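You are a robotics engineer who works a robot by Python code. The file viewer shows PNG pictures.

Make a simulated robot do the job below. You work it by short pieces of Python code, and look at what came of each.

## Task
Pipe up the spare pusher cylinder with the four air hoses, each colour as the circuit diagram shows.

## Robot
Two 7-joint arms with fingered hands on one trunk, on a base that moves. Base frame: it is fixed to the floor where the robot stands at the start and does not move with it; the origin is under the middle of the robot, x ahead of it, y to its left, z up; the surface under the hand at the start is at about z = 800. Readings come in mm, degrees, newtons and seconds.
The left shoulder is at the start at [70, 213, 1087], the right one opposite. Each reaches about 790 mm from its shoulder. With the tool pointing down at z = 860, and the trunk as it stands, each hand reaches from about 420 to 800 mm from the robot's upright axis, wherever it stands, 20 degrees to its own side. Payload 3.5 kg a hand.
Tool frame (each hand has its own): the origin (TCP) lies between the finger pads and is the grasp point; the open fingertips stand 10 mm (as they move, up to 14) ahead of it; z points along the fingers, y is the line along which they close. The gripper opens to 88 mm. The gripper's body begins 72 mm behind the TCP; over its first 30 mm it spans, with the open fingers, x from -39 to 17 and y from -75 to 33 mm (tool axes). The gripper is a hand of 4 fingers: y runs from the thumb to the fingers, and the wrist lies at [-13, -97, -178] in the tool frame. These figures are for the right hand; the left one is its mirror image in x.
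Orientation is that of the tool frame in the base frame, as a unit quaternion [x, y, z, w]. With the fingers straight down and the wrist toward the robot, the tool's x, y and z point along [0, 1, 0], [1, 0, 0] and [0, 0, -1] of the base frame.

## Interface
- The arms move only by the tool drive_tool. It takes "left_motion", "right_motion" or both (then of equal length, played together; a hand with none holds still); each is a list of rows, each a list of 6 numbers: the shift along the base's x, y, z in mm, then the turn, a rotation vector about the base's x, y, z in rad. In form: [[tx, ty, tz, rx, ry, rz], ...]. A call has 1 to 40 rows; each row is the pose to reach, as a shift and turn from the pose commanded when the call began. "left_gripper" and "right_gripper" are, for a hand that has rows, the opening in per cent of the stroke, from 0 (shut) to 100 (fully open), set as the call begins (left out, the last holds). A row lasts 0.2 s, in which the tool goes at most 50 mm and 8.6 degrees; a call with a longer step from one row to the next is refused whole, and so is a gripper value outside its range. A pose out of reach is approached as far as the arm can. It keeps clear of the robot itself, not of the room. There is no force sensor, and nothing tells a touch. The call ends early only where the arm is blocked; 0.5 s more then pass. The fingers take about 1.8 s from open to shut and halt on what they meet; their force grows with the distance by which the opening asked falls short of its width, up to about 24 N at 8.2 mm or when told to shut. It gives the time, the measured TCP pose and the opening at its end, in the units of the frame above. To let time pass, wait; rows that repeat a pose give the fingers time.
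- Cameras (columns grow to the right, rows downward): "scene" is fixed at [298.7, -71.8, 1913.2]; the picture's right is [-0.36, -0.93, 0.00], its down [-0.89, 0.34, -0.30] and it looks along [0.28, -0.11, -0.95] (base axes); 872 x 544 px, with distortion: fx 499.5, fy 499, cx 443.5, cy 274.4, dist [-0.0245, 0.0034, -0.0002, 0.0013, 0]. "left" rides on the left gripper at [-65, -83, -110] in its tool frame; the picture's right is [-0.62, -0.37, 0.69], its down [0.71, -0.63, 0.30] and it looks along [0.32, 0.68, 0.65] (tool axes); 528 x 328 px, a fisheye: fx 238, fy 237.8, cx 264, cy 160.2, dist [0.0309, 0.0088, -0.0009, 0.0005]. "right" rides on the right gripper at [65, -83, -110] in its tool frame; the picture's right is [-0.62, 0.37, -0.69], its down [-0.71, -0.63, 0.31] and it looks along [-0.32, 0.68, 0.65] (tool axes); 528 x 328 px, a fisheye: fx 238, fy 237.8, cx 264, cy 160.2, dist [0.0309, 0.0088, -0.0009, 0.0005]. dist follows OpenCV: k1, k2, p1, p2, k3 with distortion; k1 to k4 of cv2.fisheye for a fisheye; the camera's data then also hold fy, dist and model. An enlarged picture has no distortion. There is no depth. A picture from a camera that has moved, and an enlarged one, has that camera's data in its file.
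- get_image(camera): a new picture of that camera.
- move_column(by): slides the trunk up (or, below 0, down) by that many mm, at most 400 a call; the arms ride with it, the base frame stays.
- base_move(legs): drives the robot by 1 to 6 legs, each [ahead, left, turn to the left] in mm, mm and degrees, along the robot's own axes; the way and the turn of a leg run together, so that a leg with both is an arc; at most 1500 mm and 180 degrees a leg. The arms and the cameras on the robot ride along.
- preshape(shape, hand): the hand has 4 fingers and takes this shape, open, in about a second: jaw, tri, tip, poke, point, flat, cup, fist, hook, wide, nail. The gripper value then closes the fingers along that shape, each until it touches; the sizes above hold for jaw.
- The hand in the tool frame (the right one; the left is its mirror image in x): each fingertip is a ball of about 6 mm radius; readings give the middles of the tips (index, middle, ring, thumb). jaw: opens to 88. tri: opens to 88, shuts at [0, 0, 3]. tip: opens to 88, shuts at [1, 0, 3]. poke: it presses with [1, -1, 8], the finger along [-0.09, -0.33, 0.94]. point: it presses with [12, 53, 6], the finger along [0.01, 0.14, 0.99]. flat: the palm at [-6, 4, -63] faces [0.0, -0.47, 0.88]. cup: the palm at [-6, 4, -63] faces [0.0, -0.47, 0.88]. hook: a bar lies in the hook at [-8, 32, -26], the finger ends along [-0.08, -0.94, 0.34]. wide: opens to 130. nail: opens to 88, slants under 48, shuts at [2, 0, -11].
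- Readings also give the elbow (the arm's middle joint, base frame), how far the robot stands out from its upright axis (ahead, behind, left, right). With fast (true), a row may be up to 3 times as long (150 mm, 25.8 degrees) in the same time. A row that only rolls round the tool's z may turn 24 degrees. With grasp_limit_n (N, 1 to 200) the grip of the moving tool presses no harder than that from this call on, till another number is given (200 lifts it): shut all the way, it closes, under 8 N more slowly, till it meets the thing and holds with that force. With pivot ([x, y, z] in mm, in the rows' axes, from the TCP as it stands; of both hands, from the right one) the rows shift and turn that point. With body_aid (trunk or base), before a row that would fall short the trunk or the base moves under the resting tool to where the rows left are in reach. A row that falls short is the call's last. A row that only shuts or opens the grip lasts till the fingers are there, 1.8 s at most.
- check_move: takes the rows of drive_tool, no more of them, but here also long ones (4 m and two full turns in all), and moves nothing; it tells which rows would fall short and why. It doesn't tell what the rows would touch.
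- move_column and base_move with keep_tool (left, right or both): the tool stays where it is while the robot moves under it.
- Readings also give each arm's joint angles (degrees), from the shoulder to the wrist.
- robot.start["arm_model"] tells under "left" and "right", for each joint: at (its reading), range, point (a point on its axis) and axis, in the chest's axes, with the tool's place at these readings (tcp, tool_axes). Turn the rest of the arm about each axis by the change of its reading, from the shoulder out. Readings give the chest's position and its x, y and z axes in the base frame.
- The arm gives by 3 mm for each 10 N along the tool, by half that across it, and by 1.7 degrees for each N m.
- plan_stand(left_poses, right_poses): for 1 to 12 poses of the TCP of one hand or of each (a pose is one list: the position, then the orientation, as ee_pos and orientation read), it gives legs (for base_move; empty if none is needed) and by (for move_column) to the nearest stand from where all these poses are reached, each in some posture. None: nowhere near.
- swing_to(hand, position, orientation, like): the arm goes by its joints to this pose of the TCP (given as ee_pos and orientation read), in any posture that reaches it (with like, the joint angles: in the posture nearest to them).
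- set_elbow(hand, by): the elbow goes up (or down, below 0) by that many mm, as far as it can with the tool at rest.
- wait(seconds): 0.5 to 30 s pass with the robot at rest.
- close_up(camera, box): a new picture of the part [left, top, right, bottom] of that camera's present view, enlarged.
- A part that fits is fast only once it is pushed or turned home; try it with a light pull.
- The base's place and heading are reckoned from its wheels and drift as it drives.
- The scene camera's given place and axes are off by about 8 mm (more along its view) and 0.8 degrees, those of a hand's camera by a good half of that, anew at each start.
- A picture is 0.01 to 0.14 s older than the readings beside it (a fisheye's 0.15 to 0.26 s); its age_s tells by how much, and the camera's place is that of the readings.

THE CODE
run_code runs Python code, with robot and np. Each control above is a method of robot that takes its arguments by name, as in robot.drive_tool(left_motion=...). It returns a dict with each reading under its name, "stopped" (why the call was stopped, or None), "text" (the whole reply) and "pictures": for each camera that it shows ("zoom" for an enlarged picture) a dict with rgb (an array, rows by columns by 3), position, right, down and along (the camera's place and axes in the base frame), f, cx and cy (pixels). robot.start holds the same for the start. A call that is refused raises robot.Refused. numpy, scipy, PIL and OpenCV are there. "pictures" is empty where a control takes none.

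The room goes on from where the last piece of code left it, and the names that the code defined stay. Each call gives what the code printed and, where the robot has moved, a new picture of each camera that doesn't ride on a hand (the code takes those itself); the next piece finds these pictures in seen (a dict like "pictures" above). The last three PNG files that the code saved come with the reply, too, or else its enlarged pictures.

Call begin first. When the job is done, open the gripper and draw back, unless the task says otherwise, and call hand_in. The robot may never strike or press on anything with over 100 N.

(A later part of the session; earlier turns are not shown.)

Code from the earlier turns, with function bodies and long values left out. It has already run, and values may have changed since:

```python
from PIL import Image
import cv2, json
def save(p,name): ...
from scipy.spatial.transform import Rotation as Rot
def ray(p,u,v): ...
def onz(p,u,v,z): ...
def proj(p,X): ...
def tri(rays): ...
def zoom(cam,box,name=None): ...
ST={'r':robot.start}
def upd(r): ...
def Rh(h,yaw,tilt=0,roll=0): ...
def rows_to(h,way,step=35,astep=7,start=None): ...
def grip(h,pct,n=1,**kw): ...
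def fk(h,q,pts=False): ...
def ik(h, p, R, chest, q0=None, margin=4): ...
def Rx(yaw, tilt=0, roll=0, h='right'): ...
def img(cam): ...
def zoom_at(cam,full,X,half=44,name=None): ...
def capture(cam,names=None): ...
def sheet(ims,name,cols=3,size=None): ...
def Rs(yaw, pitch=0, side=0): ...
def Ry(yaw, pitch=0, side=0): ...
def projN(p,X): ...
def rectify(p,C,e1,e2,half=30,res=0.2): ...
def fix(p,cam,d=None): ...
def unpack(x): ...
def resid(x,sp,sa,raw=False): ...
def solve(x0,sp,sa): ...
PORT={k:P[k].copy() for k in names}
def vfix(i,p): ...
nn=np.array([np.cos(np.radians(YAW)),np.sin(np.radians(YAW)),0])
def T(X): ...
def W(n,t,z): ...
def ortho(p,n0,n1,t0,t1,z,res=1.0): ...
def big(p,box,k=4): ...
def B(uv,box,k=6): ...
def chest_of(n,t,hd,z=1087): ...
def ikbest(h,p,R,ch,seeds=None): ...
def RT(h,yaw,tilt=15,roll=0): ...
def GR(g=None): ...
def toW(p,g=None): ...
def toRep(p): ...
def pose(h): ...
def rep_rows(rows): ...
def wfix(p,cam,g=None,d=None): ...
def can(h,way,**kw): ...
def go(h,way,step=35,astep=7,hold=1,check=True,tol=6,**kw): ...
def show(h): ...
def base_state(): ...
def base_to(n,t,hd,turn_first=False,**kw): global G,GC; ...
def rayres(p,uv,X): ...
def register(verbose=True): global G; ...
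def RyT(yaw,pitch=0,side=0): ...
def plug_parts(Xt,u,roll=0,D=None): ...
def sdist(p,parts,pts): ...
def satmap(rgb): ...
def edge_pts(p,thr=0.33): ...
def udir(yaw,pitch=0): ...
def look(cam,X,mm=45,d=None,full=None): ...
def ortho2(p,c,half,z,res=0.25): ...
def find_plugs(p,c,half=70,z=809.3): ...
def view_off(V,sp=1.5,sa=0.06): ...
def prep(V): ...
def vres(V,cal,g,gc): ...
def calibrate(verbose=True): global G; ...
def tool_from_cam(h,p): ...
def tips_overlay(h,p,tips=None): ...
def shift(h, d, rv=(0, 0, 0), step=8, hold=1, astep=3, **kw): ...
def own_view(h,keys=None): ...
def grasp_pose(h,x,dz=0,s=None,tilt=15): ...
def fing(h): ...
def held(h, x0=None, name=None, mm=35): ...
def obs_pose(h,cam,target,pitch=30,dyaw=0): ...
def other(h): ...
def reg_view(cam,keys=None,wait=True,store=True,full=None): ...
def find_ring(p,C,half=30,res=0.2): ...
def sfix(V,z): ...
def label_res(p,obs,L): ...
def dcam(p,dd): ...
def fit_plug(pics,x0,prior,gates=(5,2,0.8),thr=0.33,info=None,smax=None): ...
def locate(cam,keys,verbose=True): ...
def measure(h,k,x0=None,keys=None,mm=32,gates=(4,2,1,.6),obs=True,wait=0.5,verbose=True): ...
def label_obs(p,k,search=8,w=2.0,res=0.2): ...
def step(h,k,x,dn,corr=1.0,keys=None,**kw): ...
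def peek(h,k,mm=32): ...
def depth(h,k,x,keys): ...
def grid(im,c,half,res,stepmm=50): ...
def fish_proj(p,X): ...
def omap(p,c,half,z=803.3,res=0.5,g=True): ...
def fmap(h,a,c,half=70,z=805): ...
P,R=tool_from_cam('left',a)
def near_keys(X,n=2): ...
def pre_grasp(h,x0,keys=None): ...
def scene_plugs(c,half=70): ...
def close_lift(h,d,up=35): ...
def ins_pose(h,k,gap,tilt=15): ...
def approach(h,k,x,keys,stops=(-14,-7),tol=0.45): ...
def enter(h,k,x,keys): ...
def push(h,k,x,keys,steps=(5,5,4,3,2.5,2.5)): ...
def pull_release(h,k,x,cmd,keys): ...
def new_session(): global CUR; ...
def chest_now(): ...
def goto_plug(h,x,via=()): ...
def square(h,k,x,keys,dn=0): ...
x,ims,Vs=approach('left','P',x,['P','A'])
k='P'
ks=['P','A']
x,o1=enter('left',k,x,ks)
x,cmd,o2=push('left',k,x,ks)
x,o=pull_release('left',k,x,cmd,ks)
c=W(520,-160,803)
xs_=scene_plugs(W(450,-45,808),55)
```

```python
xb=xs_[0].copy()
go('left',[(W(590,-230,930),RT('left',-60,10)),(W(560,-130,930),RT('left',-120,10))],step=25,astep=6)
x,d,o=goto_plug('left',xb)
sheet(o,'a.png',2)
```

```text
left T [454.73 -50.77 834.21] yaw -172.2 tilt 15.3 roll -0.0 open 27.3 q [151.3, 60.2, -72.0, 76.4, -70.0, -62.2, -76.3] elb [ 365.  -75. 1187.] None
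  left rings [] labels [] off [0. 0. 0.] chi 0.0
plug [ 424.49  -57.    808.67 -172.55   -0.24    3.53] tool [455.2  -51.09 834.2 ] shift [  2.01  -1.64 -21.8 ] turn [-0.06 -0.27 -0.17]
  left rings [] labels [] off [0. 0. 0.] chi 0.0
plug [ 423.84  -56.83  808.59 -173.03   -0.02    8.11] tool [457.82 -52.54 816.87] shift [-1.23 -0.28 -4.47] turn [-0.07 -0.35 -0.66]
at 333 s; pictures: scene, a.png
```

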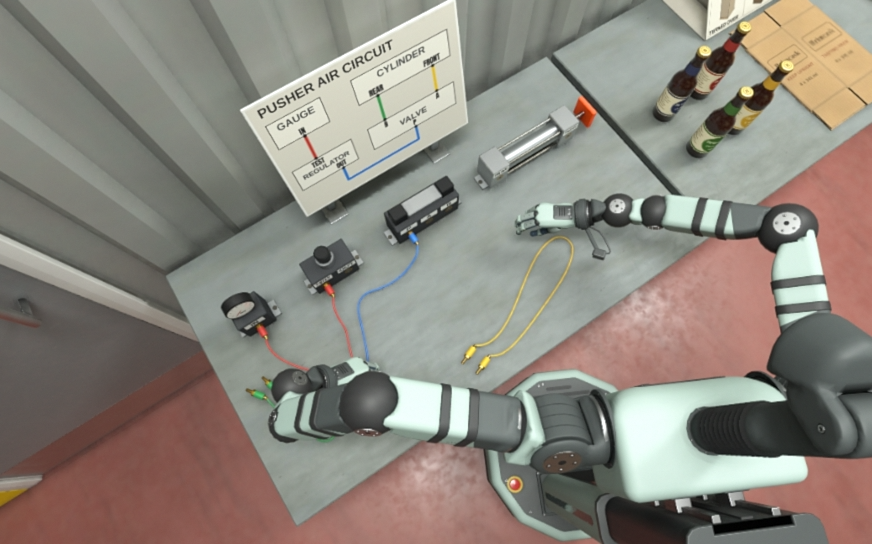

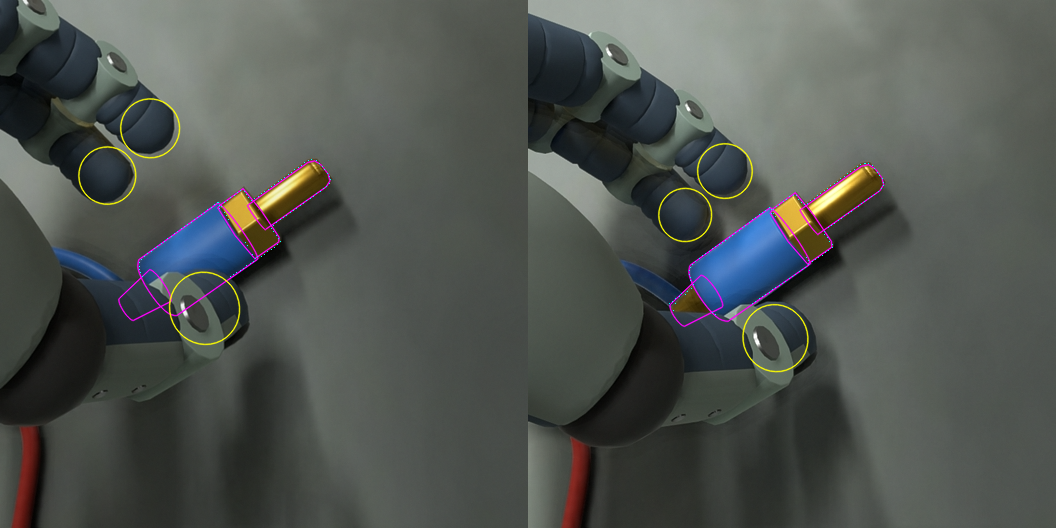

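```python
o=close_lift('left',d+[0,0,-0.4],35)
way1=[(W(405,-140,845),RT('left',-173))]
print(can('left',way1)); go('left',way1,step=12,astep=5); s0=img('scene')
way2=[(W(500,-160,925),RT('left',-168)),(W(565,-170,950),RT('left',-120))]
print(can('left',way2)); go('left',way2,step=14,astep=4); show('left'); r0=img('right')
way3=[(W(590,-165,950),RT('left',-60)),(W(590,-155,930),RT('left',0))]
print(can('left',way3)); go('left',way3,step=14,astep=4); show('left'); fing('left'); r1=img('right')
sheet(o+[r0['rgb'],r1['rgb']],'a.png',2)
```

```text
335.7 10.1 [[-7.1, 7.8, 4.0], [6.9, 9.8, 3.4], [21.0, -6.3, -52.6], [-0.8, -13.3, 1.8]]
338.7 9.8 [[-7.3, 7.8, 3.0], [7.4, 8.9, 3.2], [20.8, -3.8, -55.6], [-0.8, -13.3, 1.8]]
every row is in reach
every row is in reach
left T [ 566.86 -171.39  949.31] yaw -119.8 tilt 15.3 roll -0.5 open 8.8 q [155.8, 28.4, -69.4, 103.6, -61.5, -25.2, -31.7] elb [ 354. -191. 1302.] None
every row is in reach
left T [ 588.4  -154.54  930.31] yaw -0.2 tilt 14.5 roll 0.4 open 8.3 q [133.6, -12.4, -52.4, 118.7, -5.3, -18.0, 94.6] elb [ 358. -422. 1271.] None
352.4 8.3 [[-7.5, 7.8, 2.7], [8.0, 10.2, 3.3], [20.8, -3.8, -55.6], [1.2, -13.4, 2.1]]
at 352 s; pictures: scene, a.png
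```

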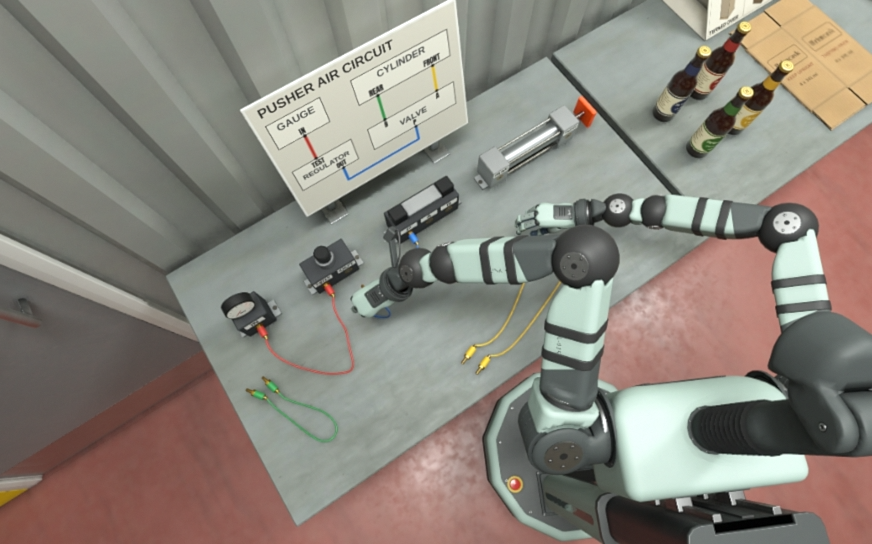

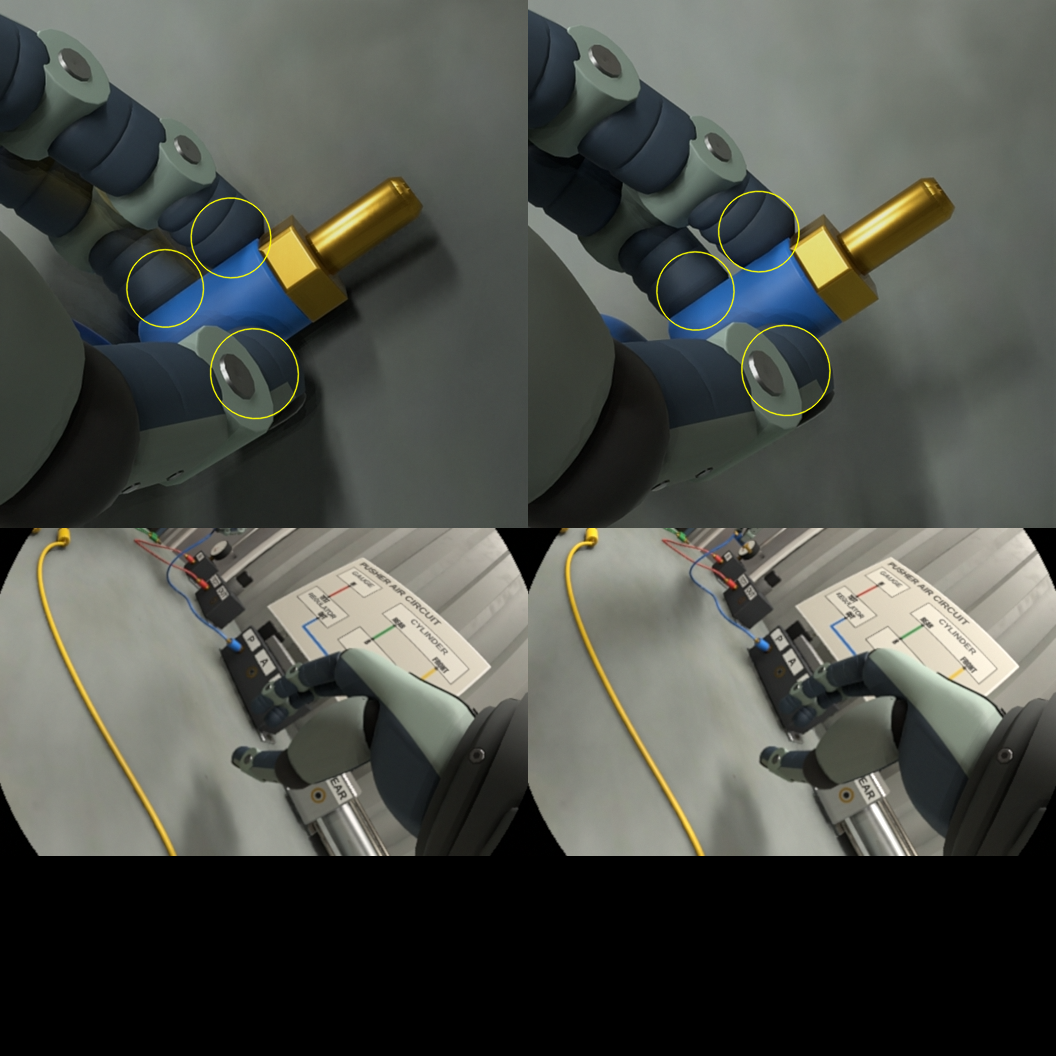

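```python
k='OUT';ks=['OUT','TEST']
go('left',[(W(590,-152,860),RT('left',0)),ins_pose('left',k,25)],step=14); show('left')
go('right',obs_pose('right',PORT[k]+W(-286,-277,84),PORT[k],30,8),step=20); show('right')
x,pics,ims,Vs=measure('left',k,keys=ks)
sheet(ims+[Vs[1]['full']['rgb']],'a.png',3)
```

```text
left T [ 637.34 -151.83  845.21] yaw 0.4 tilt 15.1 roll -0.2 open 8.4 q [119.2, -3.4, -47.0, 105.2, -3.0, -14.8, 103.1] elb [ 417. -405. 1209.] None
right T [ 537.72 -371.52  872.91] yaw 142.0 tilt -0.2 roll 29.7 open 25.9 q [98.0, -10.9, 61.1, 79.0, -3.5, 4.8, -73.7] elb [ 269. -721. 1108.] None
  left rings [] labels [('OUT', 24)] off [2.23 1.44 0.57] chi 3.8
  right rings ['OUT'] labels [('OUT', 24)] off [-1.47  0.19 -0.03] chi 2.5
tip-port [-25.36  -0.24  -3.  ] sd [0.16 0.21 0.09] yaw,pitch [-1.45 -4.16] tool [ 637.67 -150.5   845.2 ] in hand [-30.12  -3.44  15.5 ]
at 358 s; pictures: scene, a.png
```

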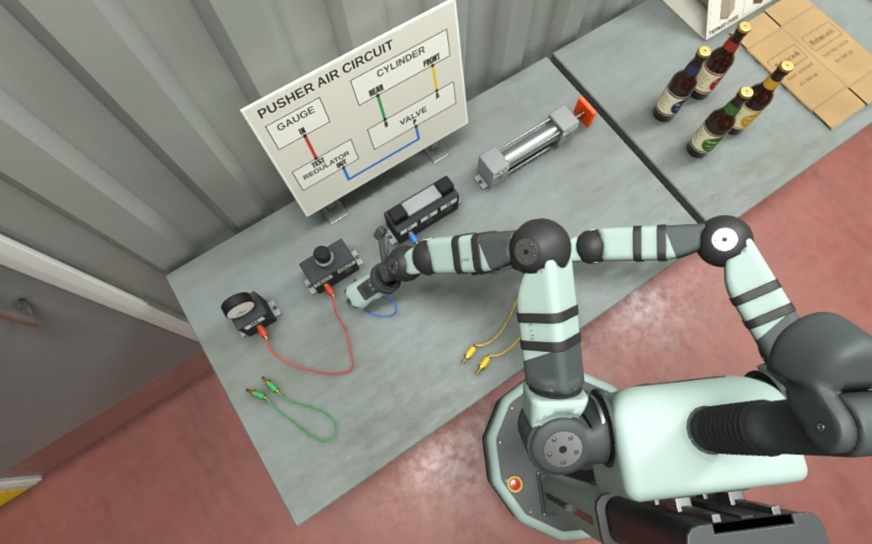

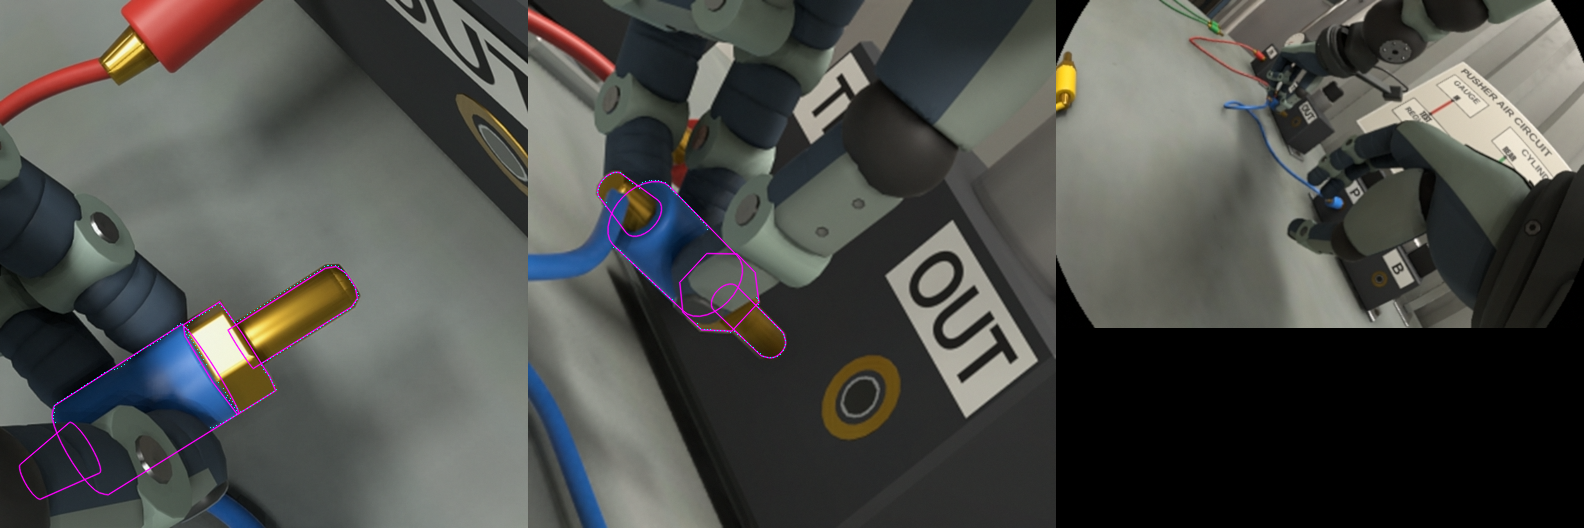

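```python
a=look('right',W(600,-190,820),110); b=img('left'); c=W(580,-200,803)
Image.fromarray(cv2.resize(a['rgb'],None,fx=1.6,fy=1.6)).save('a.png'); Image.fromarray(big(b,[0,0,528,328],2)).save('b.png'); Image.fromarray(omap(look('scene',c,160),c,140,res=0.35)).save('c.png')
```

```text
at 358 s; pictures: a.png, b.png, c.png
```

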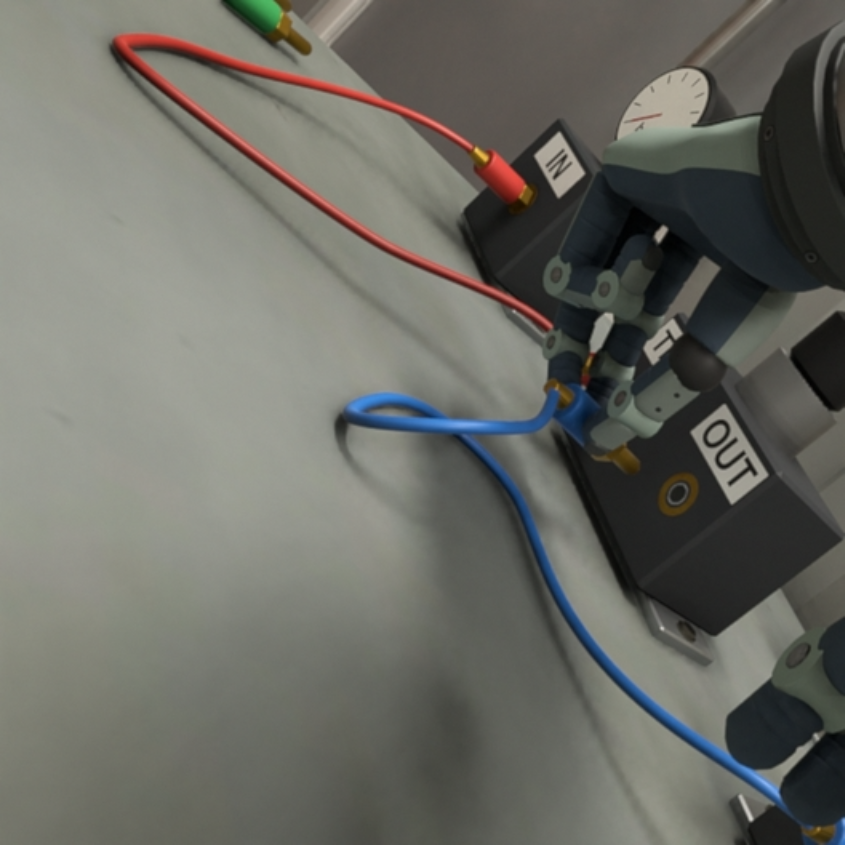

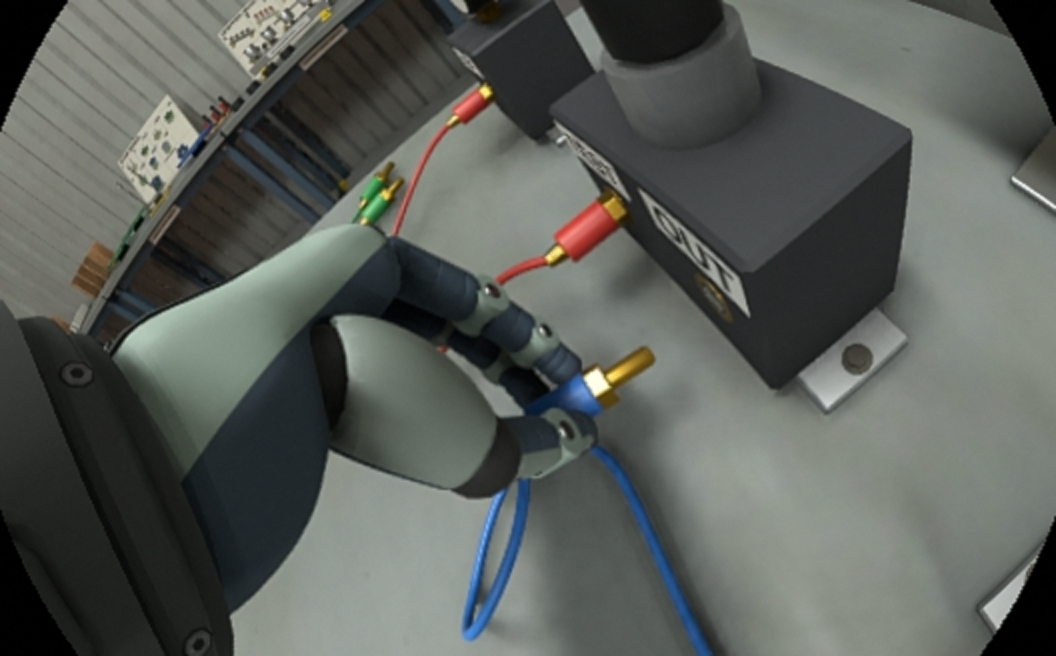

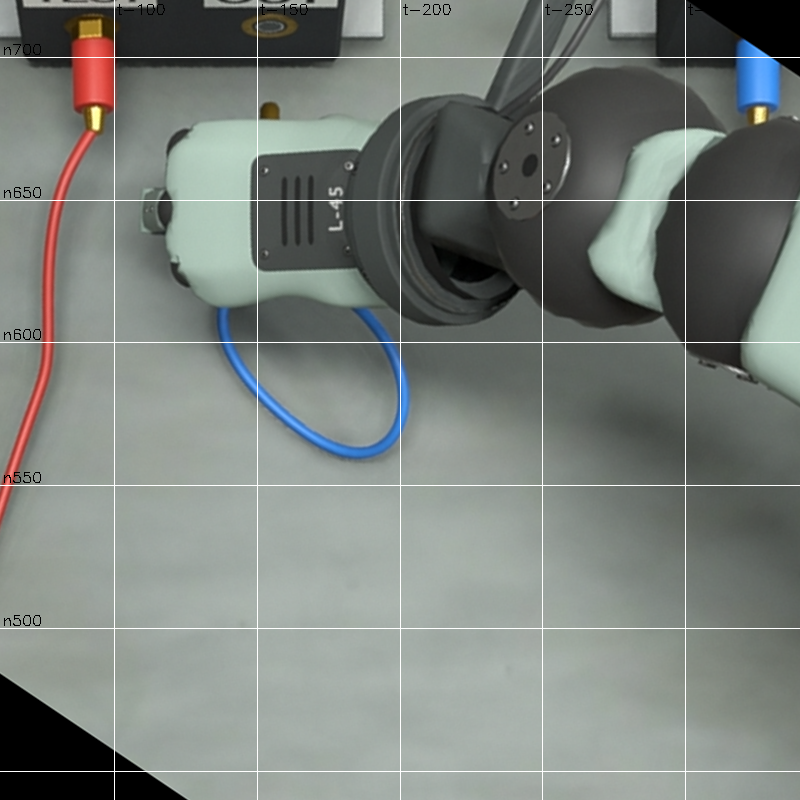

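```python
wA=[(W(590,-140,880),RT('left',0)),(W(530,-100,950),RT('left',0)),(W(490,-85,1000),RT('left',0))]
print(can('left',wA)); go('left',wA,step=14); upd(robot.wait(seconds=1.5)); show('left'); fing('left')
r0=img('right'); r1=look('right',W(570,-200,880),190)
sheet([big(r0,[0,0,528,328],1.6),r1['rgb']],'a.png',2)
```

```text
every row is in reach
left T [ 490.71  -87.7  1000.41] yaw -0.2 tilt 15.3 roll 0.2 open 7.5 q [148.4, -14.4, -69.3, 134.6, -8.7, -13.2, 72.1] elb [ 300. -399. 1327.] None
363.6 7.5 [[-8.3, 8.0, 4.4], [7.3, 9.9, 2.8], [20.8, -3.8, -55.6], [-0.7, -11.8, 2.1]]
at 364 s; pictures: scene, a.png
```

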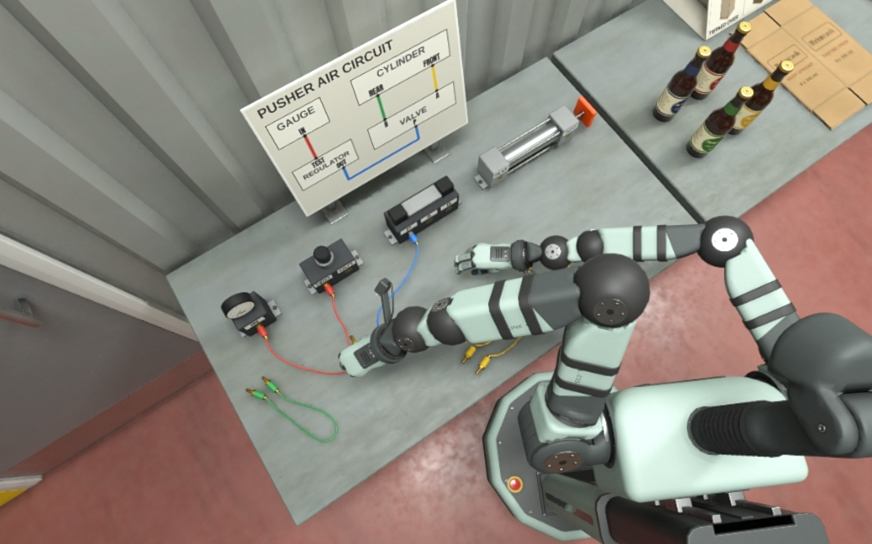

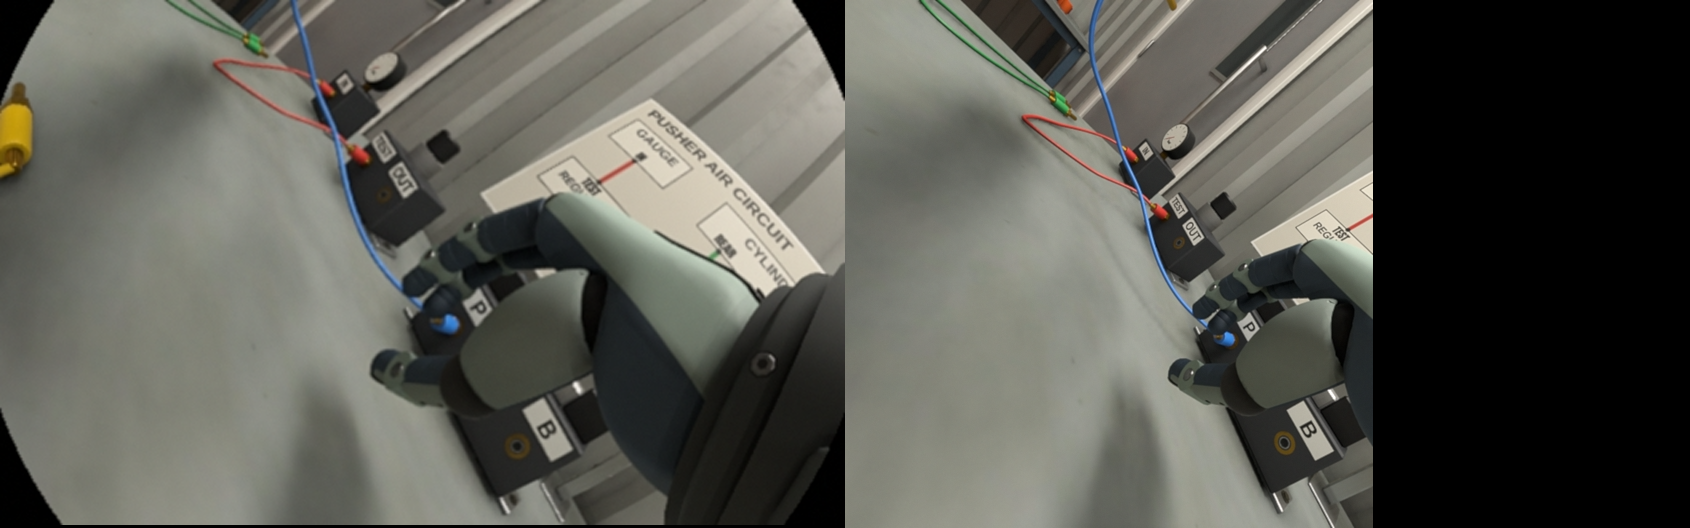

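```python
wB=[(W(500,-50,920),RT('left',0)),(W(575,-30,895),RT('left',0))]
print(can('left',wB)); go('left',wB,step=10); r0=look('right',W(570,-200,850),170)
go('left',[(W(630,-90,885),RT('left',0))],step=10); r1=look('right',W(570,-200,850),170)
go('left',[(W(635,-150,870),RT('left',0)),ins_pose('left',k,25)],step=10); upd(robot.wait(seconds=1)); r2=look('right',W(570,-200,850),170); fing('left')
sheet([r0['rgb'],r1['rgb'],r2['rgb']],'a.png',3)
```

```text
every row is in reach
373.6 8.0 [[-8.3, 8.0, 4.4], [6.7, 8.9, 3.1], [20.8, -3.8, -55.6], [-0.4, -12.4, 1.2]]
at 374 s; pictures: scene, a.png
```

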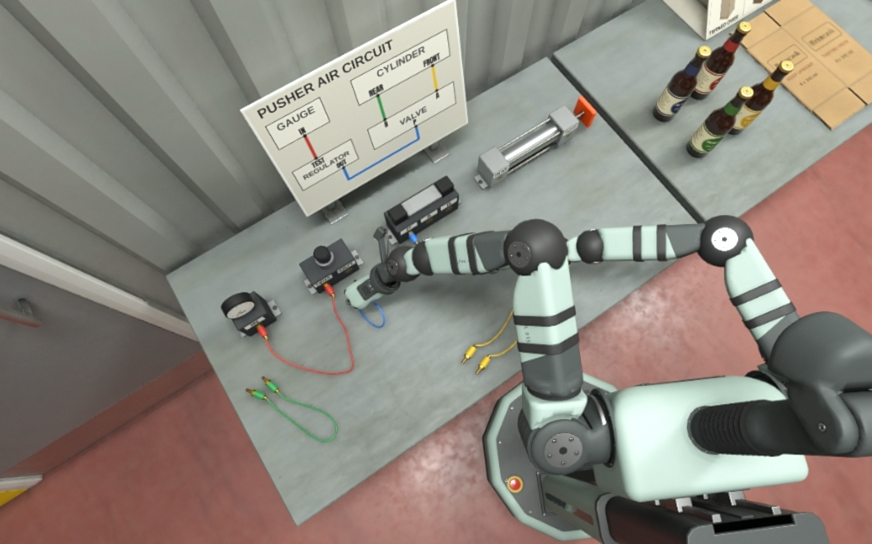

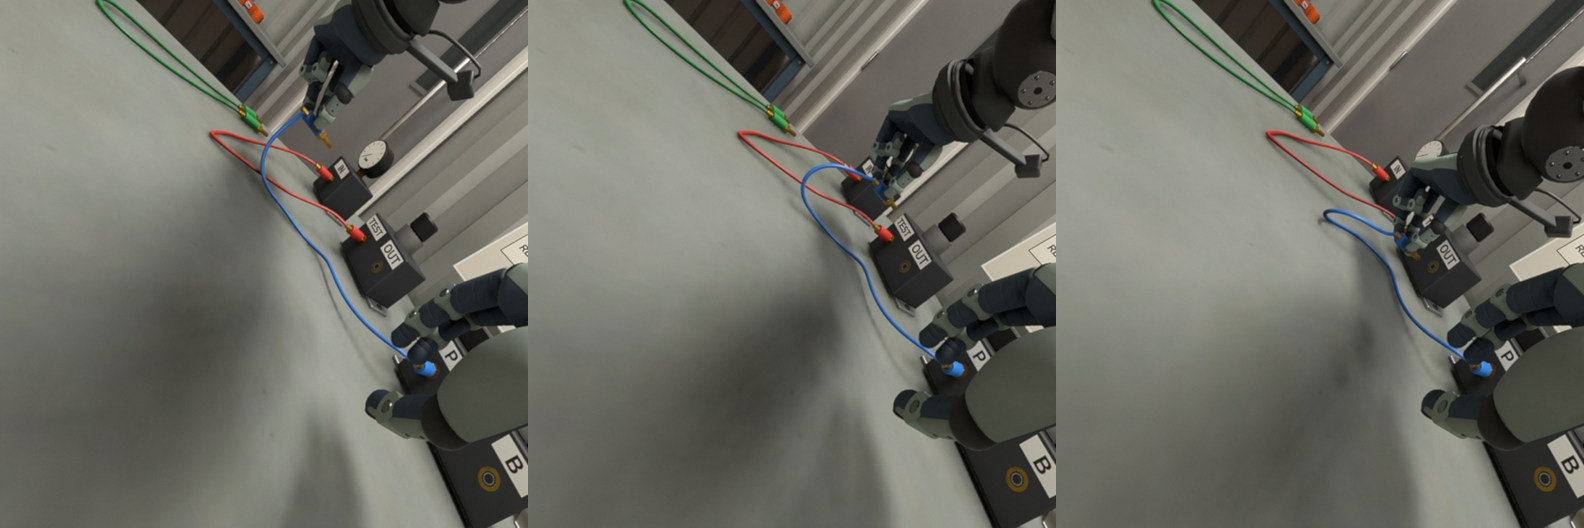

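```python
x,pics,ims,Vs=measure('left',k,np.r_[T(PORT[k])+[-25,0,-3],-1.5,-4,0],keys=ks,wait=0); i0=ims
x,pics,ims,Vs=square('left',k,x,ks,3)
x,ims,Vs=approach('left',k,x,ks); fing('left')
sheet(i0+ims,'a.png',2)
```

```text
left rings [] labels [('OUT', 24)] off [1.57 1.15 0.04] chi 1.9
  right rings ['OUT'] labels [('OUT', 24)] off [-1.55  0.08  0.09] chi 2.5
tip-port [-26.85   0.2   -4.14] sd [0.16 0.21 0.09] yaw,pitch [-2.29 -6.64] tool [ 636.49 -149.93  846.04] in hand [-29.42  -3.3   17.16]
  left rings [] labels [('OUT', 24)] off [0.86 1.04 1.23] chi 1.6
  right rings ['OUT'] labels [('OUT', 24)] off [-1.47  0.1   0.09] chi 2.5
tip-port [-22.62   0.97  -0.96] sd [0.15 0.2  0.1 ] yaw,pitch [ 0.14 -0.22] tool [ 639.79 -150.79  845.7 ] in hand [-29.37  -3.14  17.34]
  left rings [] labels [('OUT', 24)] off [1.96 2.42 0.73] chi 5.2
  right rings ['OUT'] labels [('OUT', 24)] off [-1.62  0.05  0.  ] chi 2.6
tip-port [-14.48  -0.1   -0.05] sd [0.14 0.21 0.1 ] yaw,pitch [-0.27  0.04] tool [ 647.81 -151.76  846.48] in hand [-29.54  -3.28  17.24]
  left rings [] labels [('OUT', 24)] off [2.89 2.78 0.73] chi 8.5
  right rings [] labels [('OUT', 17)] off [-1.78 -0.18  0.04] chi 2.1
tip-port [-6.86  0.14 -0.37] sd [0.13 0.28 0.13] yaw,pitch [0.11 0.25] tool [ 655.23 -151.59  845.79] in hand [-29.86  -3.23  16.96]
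378.8 7.9 [[-8.3, 8.0, 4.4], [7.6, 10.1, 2.9], [20.8, -3.8, -55.6], [-0.4, -12.4, 1.2]]
at 379 s; pictures: scene, a.png
```

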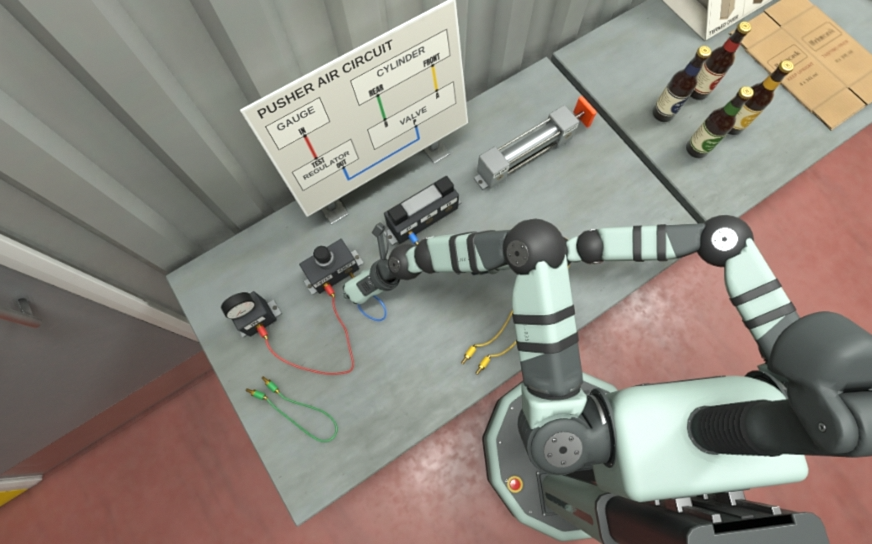

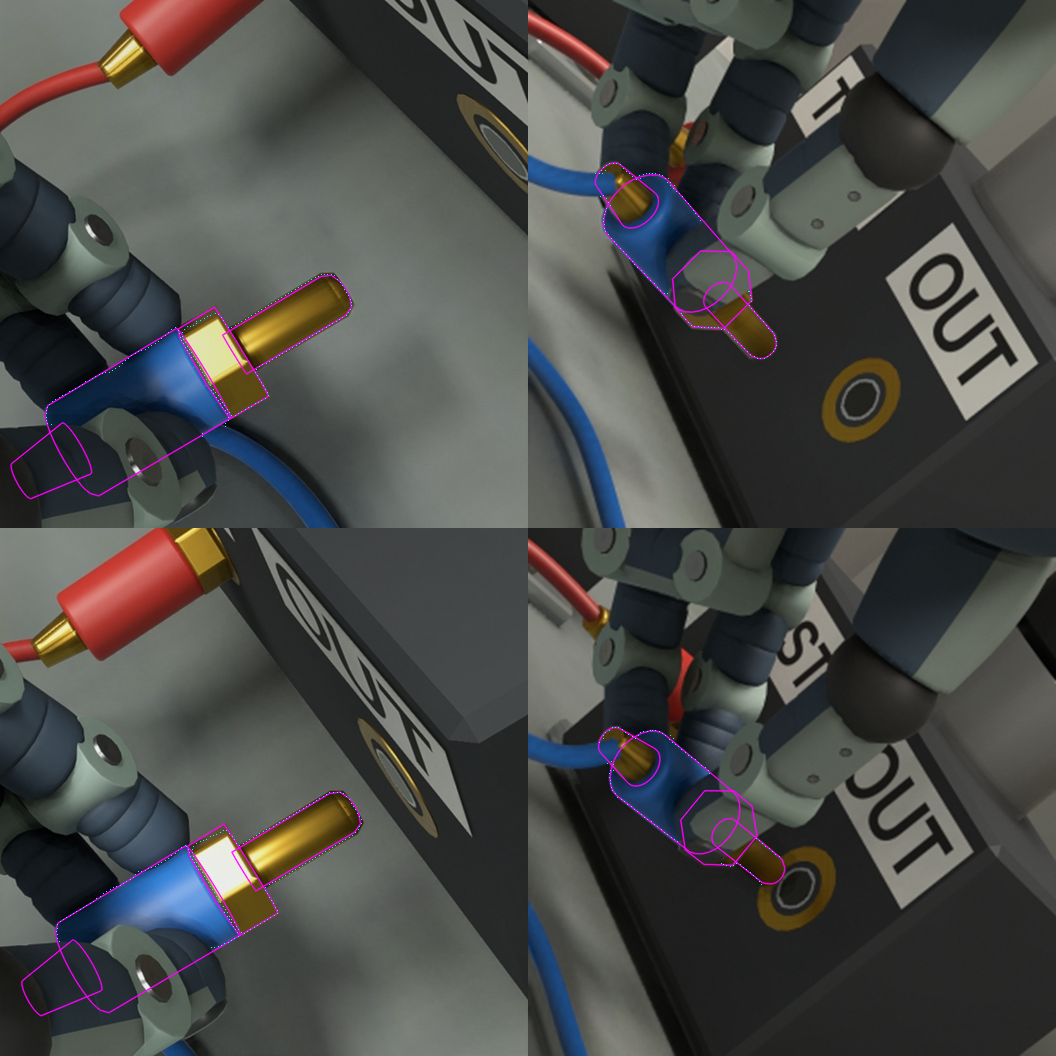

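```python
LASTCAM={}
def keep_cam(V): LASTCAM[V['cam']]=wfix(V['full'],V['cam'],None,V['d'])
def depth(h,k,x,keys):
    o=other(h); V=locate(o,keys,False); p=look(o,PORT[k]-15*nn,32,V['d'],V['full'])
    good=bool(V['obs']) or any(len(l[2])>=17 for l in V['lab'])
    if good: keep_cam(V)
    else:
        for a in ('position','right','down','along'): p[a]=LASTCAM[o][a]
    x0=np.r_[x[0],T(PORT[k])[1:],0,0,x[5]]
    x,sd,ims=fit_plug([p],x0,np.array([5,.1,.1,.3,1,60]),gates=(4,2,1,.6))
    print('depth',round(x[0]-T(PORT[k])[0],2),'+-',round(sd[0],2),good,'yaw,pitch',x[3:5],'tool',T(pose(h)[0])-T(PORT[k]),ST['r'][h+'_opening'],ST['r'][h+'_fingertips'])
    return x,p,ims[0]
keep_cam(Vs[1])
x,o1=enter('left',k,x,ks)
assert x[0]-T(PORT[k])[0]>3
x,cmd,o2=push('left',k,x,ks); print(cmd)
sheet(o1+o2,'a.png',4,(400,400))
```

```text
depth 4.35 +- 0.19 False yaw,pitch [ 0.12 -0.65] tool [-29.73  -0.09   5.91] 7.9 [[-8.3, 8.0, 4.4], [7.6, 10.1, 2.9], [20.8, -3.8, -55.6], [-0.4, -12.4, 1.2]]
depth 8.24 +- 0.18 False yaw,pitch [-0.23  0.06] tool [-26.33   0.49   6.01] 7.0 [[-7.2, 7.2, 2.7], [7.6, 8.8, 2.8], [20.8, -3.8, -55.6], [0.5, -11.5, 2.5]]
depth 10.03 +- 0.21 False yaw,pitch [-0.02  0.71] tool [-21.74  -0.53   6.41] 7.1 [[-7.2, 7.2, 2.7], [7.6, 8.8, 2.8], [20.8, -3.8, -55.6], [0.5, -11.5, 2.5]]
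depth 11.13 +- 0.21 False yaw,pitch [-0.04  0.34] tool [-18.45   1.41   5.41] 7.4 [[-6.3, 5.8, 3.0], [7.6, 8.8, 2.8], [20.8, -3.8, -55.6], [1.8, -12.0, 2.2]]
depth 12.2 +- 0.22 False yaw,pitch [-0.08  0.35] tool [-18.2    2.07   6.41] 7.6 [[-6.3, 5.8, 3.0], [7.6, 8.8, 2.8], [20.8, -3.8, -55.6], [1.8, -12.0, 2.2]]
depth 16.52 +- 0.23 False yaw,pitch [-0.04  0.48] tool [-14.01   1.56   5.91] 7.5 [[-6.3, 5.8, 3.0], [7.6, 8.8, 2.8], [20.8, -3.8, -55.6], [1.3, -11.9, 1.8]]
depth 17.09 +- 0.23 False yaw,pitch [-0.03  0.99] tool [-14.72   1.1    6.71] 7.5 [[-6.3, 5.8, 3.0], [7.6, 8.8, 2.8], [20.8, -3.8, -55.6], [1.3, -11.9, 1.8]]
27.5
at 390 s; pictures: scene, a.png
```

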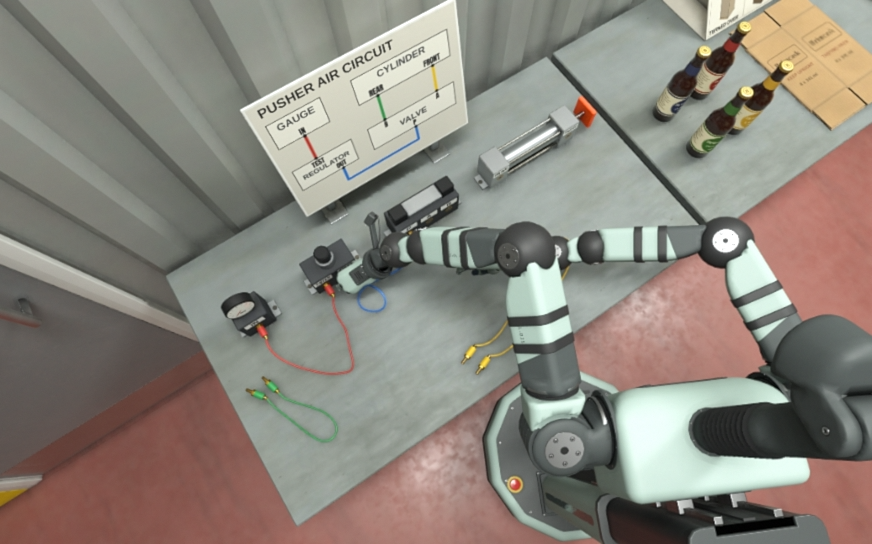

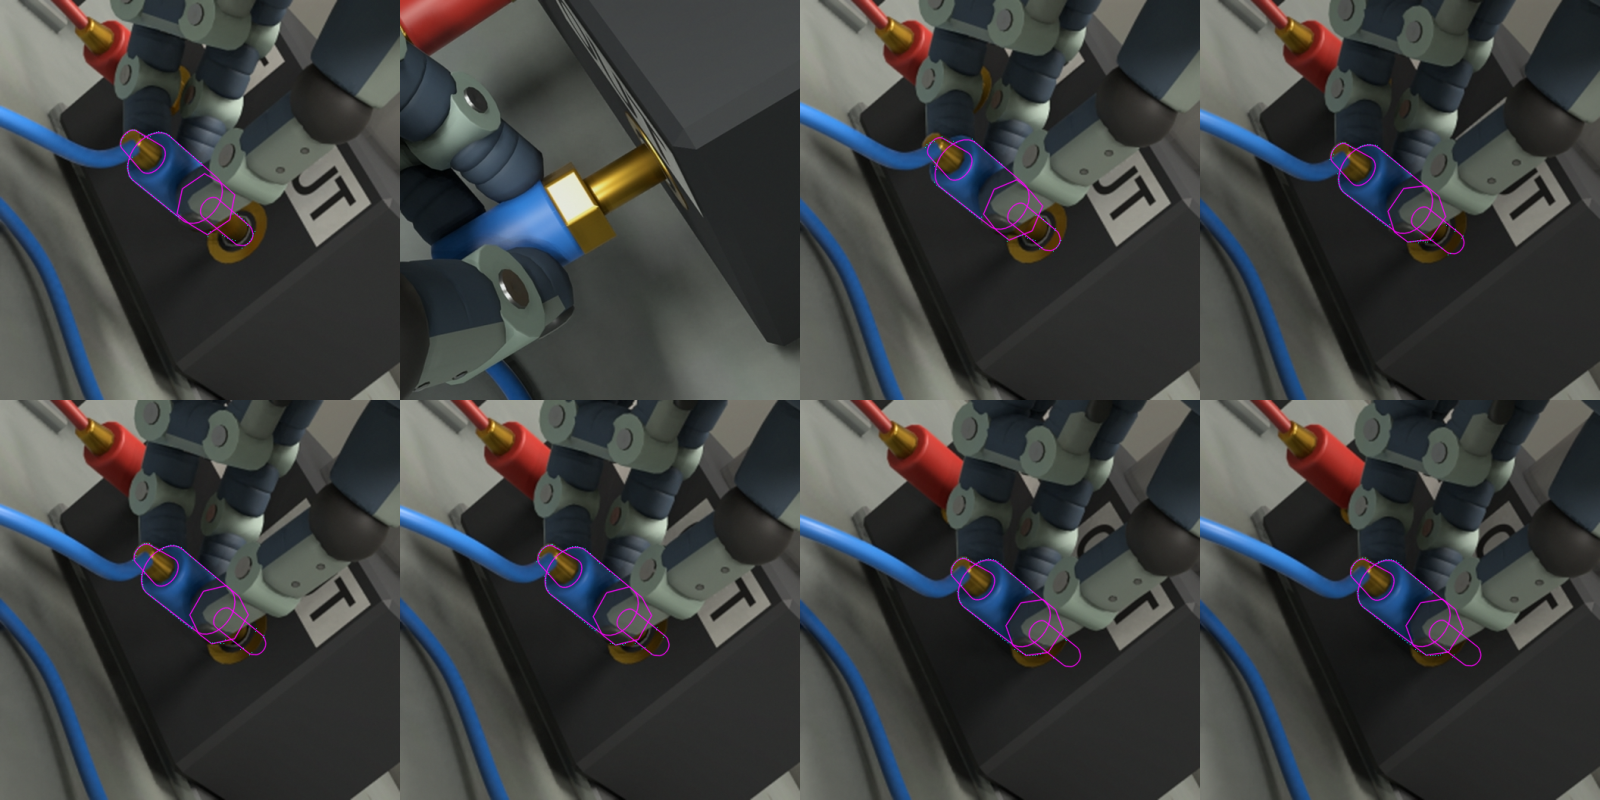

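```python
x,o=pull_release('left',k,x,cmd,ks)
sheet(o,'a.png',3)
go('left',(W(560,-40,950),RT('left',-30,10)))
c=W(520,-160,803); Image.fromarray(omap(look('right',W(620,-200,820),120),c,200)).save('c.png')
a=look('right',W(620,-200,830),120); Image.fromarray(cv2.resize(a['rgb'],None,fx=1.4,fy=1.4)).save('c.png')
```

```text
depth 16.04 +- 0.24 False yaw,pitch [0.15 0.97] tool [-17.51  -0.85   7.11] 8.0 [[-8.5, 6.8, 2.3], [6.5, 8.9, 2.5], [21.1, -5.1, -53.0], [-2.0, -12.1, 2.0]]
395.8 26.4 [[-7.6, 18.8, 3.9], [6.5, 19.0, 3.4], [20.0, -5.8, -47.3], [0.3, -20.2, 1.9]]
depth 16.19 +- 0.23 True yaw,pitch [0.16 0.92] tool [-74.14   1.93  81.81] 26.4 [[-7.6, 18.8, 3.9], [6.5, 19.0, 3.4], [20.0, -5.8, -47.3], [0.3, -20.2, 1.9]]
at 401 s; pictures: scene, a.png, c.png
```

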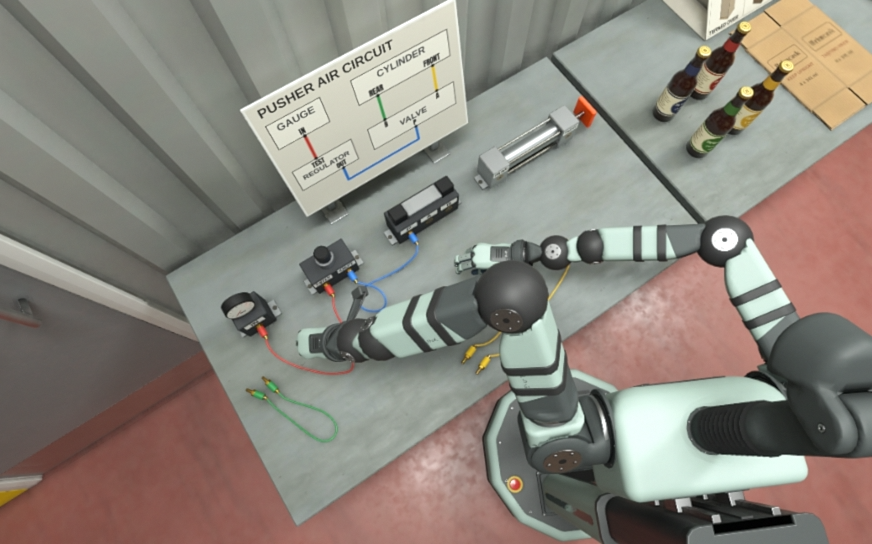

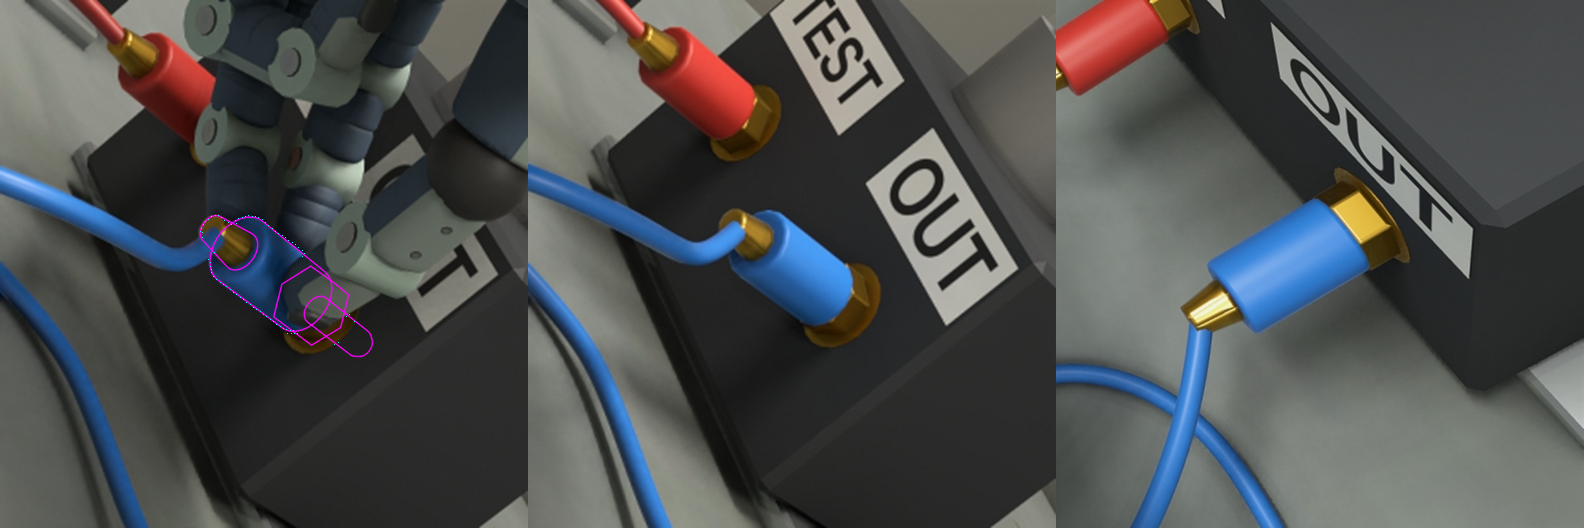

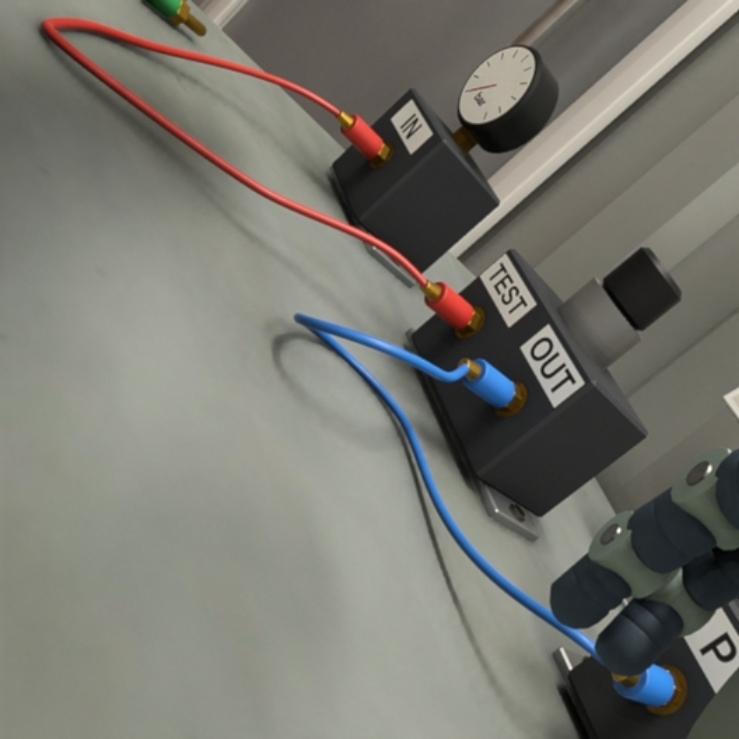

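```python
go('right',(W(470,-620,980),RyT(10,15)),step=30)
grip('left',4,n=1)
c=W(480,80,803); m0=omap(look('scene',c,190),c,160)
w=[(W(520,40,930),RT('left',-100,5)),(W(445,73,880),RT('left',-160,4)),(W(445,73,828),RT('left',-160,4))]
print(can('left',w)); go('left',w,step=25,astep=6); show('left')
upd(robot.wait(seconds=0.5)); a=look('left',W(445,73,805),70); P,R=tool_from_cam('left',a); print(T(P))
print(can('left',[(W(445,73,812),None),(W(385,20,812),None),(W(375,-185,812),RT('left',-170,4))]))
sheet([m0,fmap('left',a,W(445,73,805),z=803.3)],'a.png',2)
```

```text
left hand would fall short: row 16, 17, 18, 19, 20, 21, 22 (row 16: joint 1, 5 at its end (1 is at the shoulder); short by 9.0 mm and 5.0 degrees; another posture of the arm reaches the last pose; with body_aid the robot looks for a place from which the rows are in reach)
CHECK: left hand would fall short: row 18, 19, 20, 21, 22, 23, 24, 25, 26, 27 (row 18: joint 1, 5 at its end (1 is at the shoulder); short by 8.0 mm and 5.0 degrees; another posture of the arm reaches the last pose; with body_aid the robot looks for a place from which the rows are in reach)
left fingertips at the last pose, as now bent (base frame): [[415.0, 152.0, 825.0], [427.0, 159.0, 824.0], [435.0, 180.0, 872.0], [412.0, 169.0, 825.0]]
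Traceback (most recent call last):
  File "code84", line 6, in <module>
    print(can('left',w)); go('left',w,step=25,astep=6); show('left')
                          ~~^^^^^^^^^^^^^^^^^^^^^^^^^^
  File "code23", line 30, in go
    print('CHECK:',c['text']); raise RuntimeError('unreachable')
                               ^^^^^^^^^^^^^^^^^^^^^^^^^^^^^^^^^
RuntimeError: unreachable
at 405 s; pictures: scene, 1194_zoom.png
```

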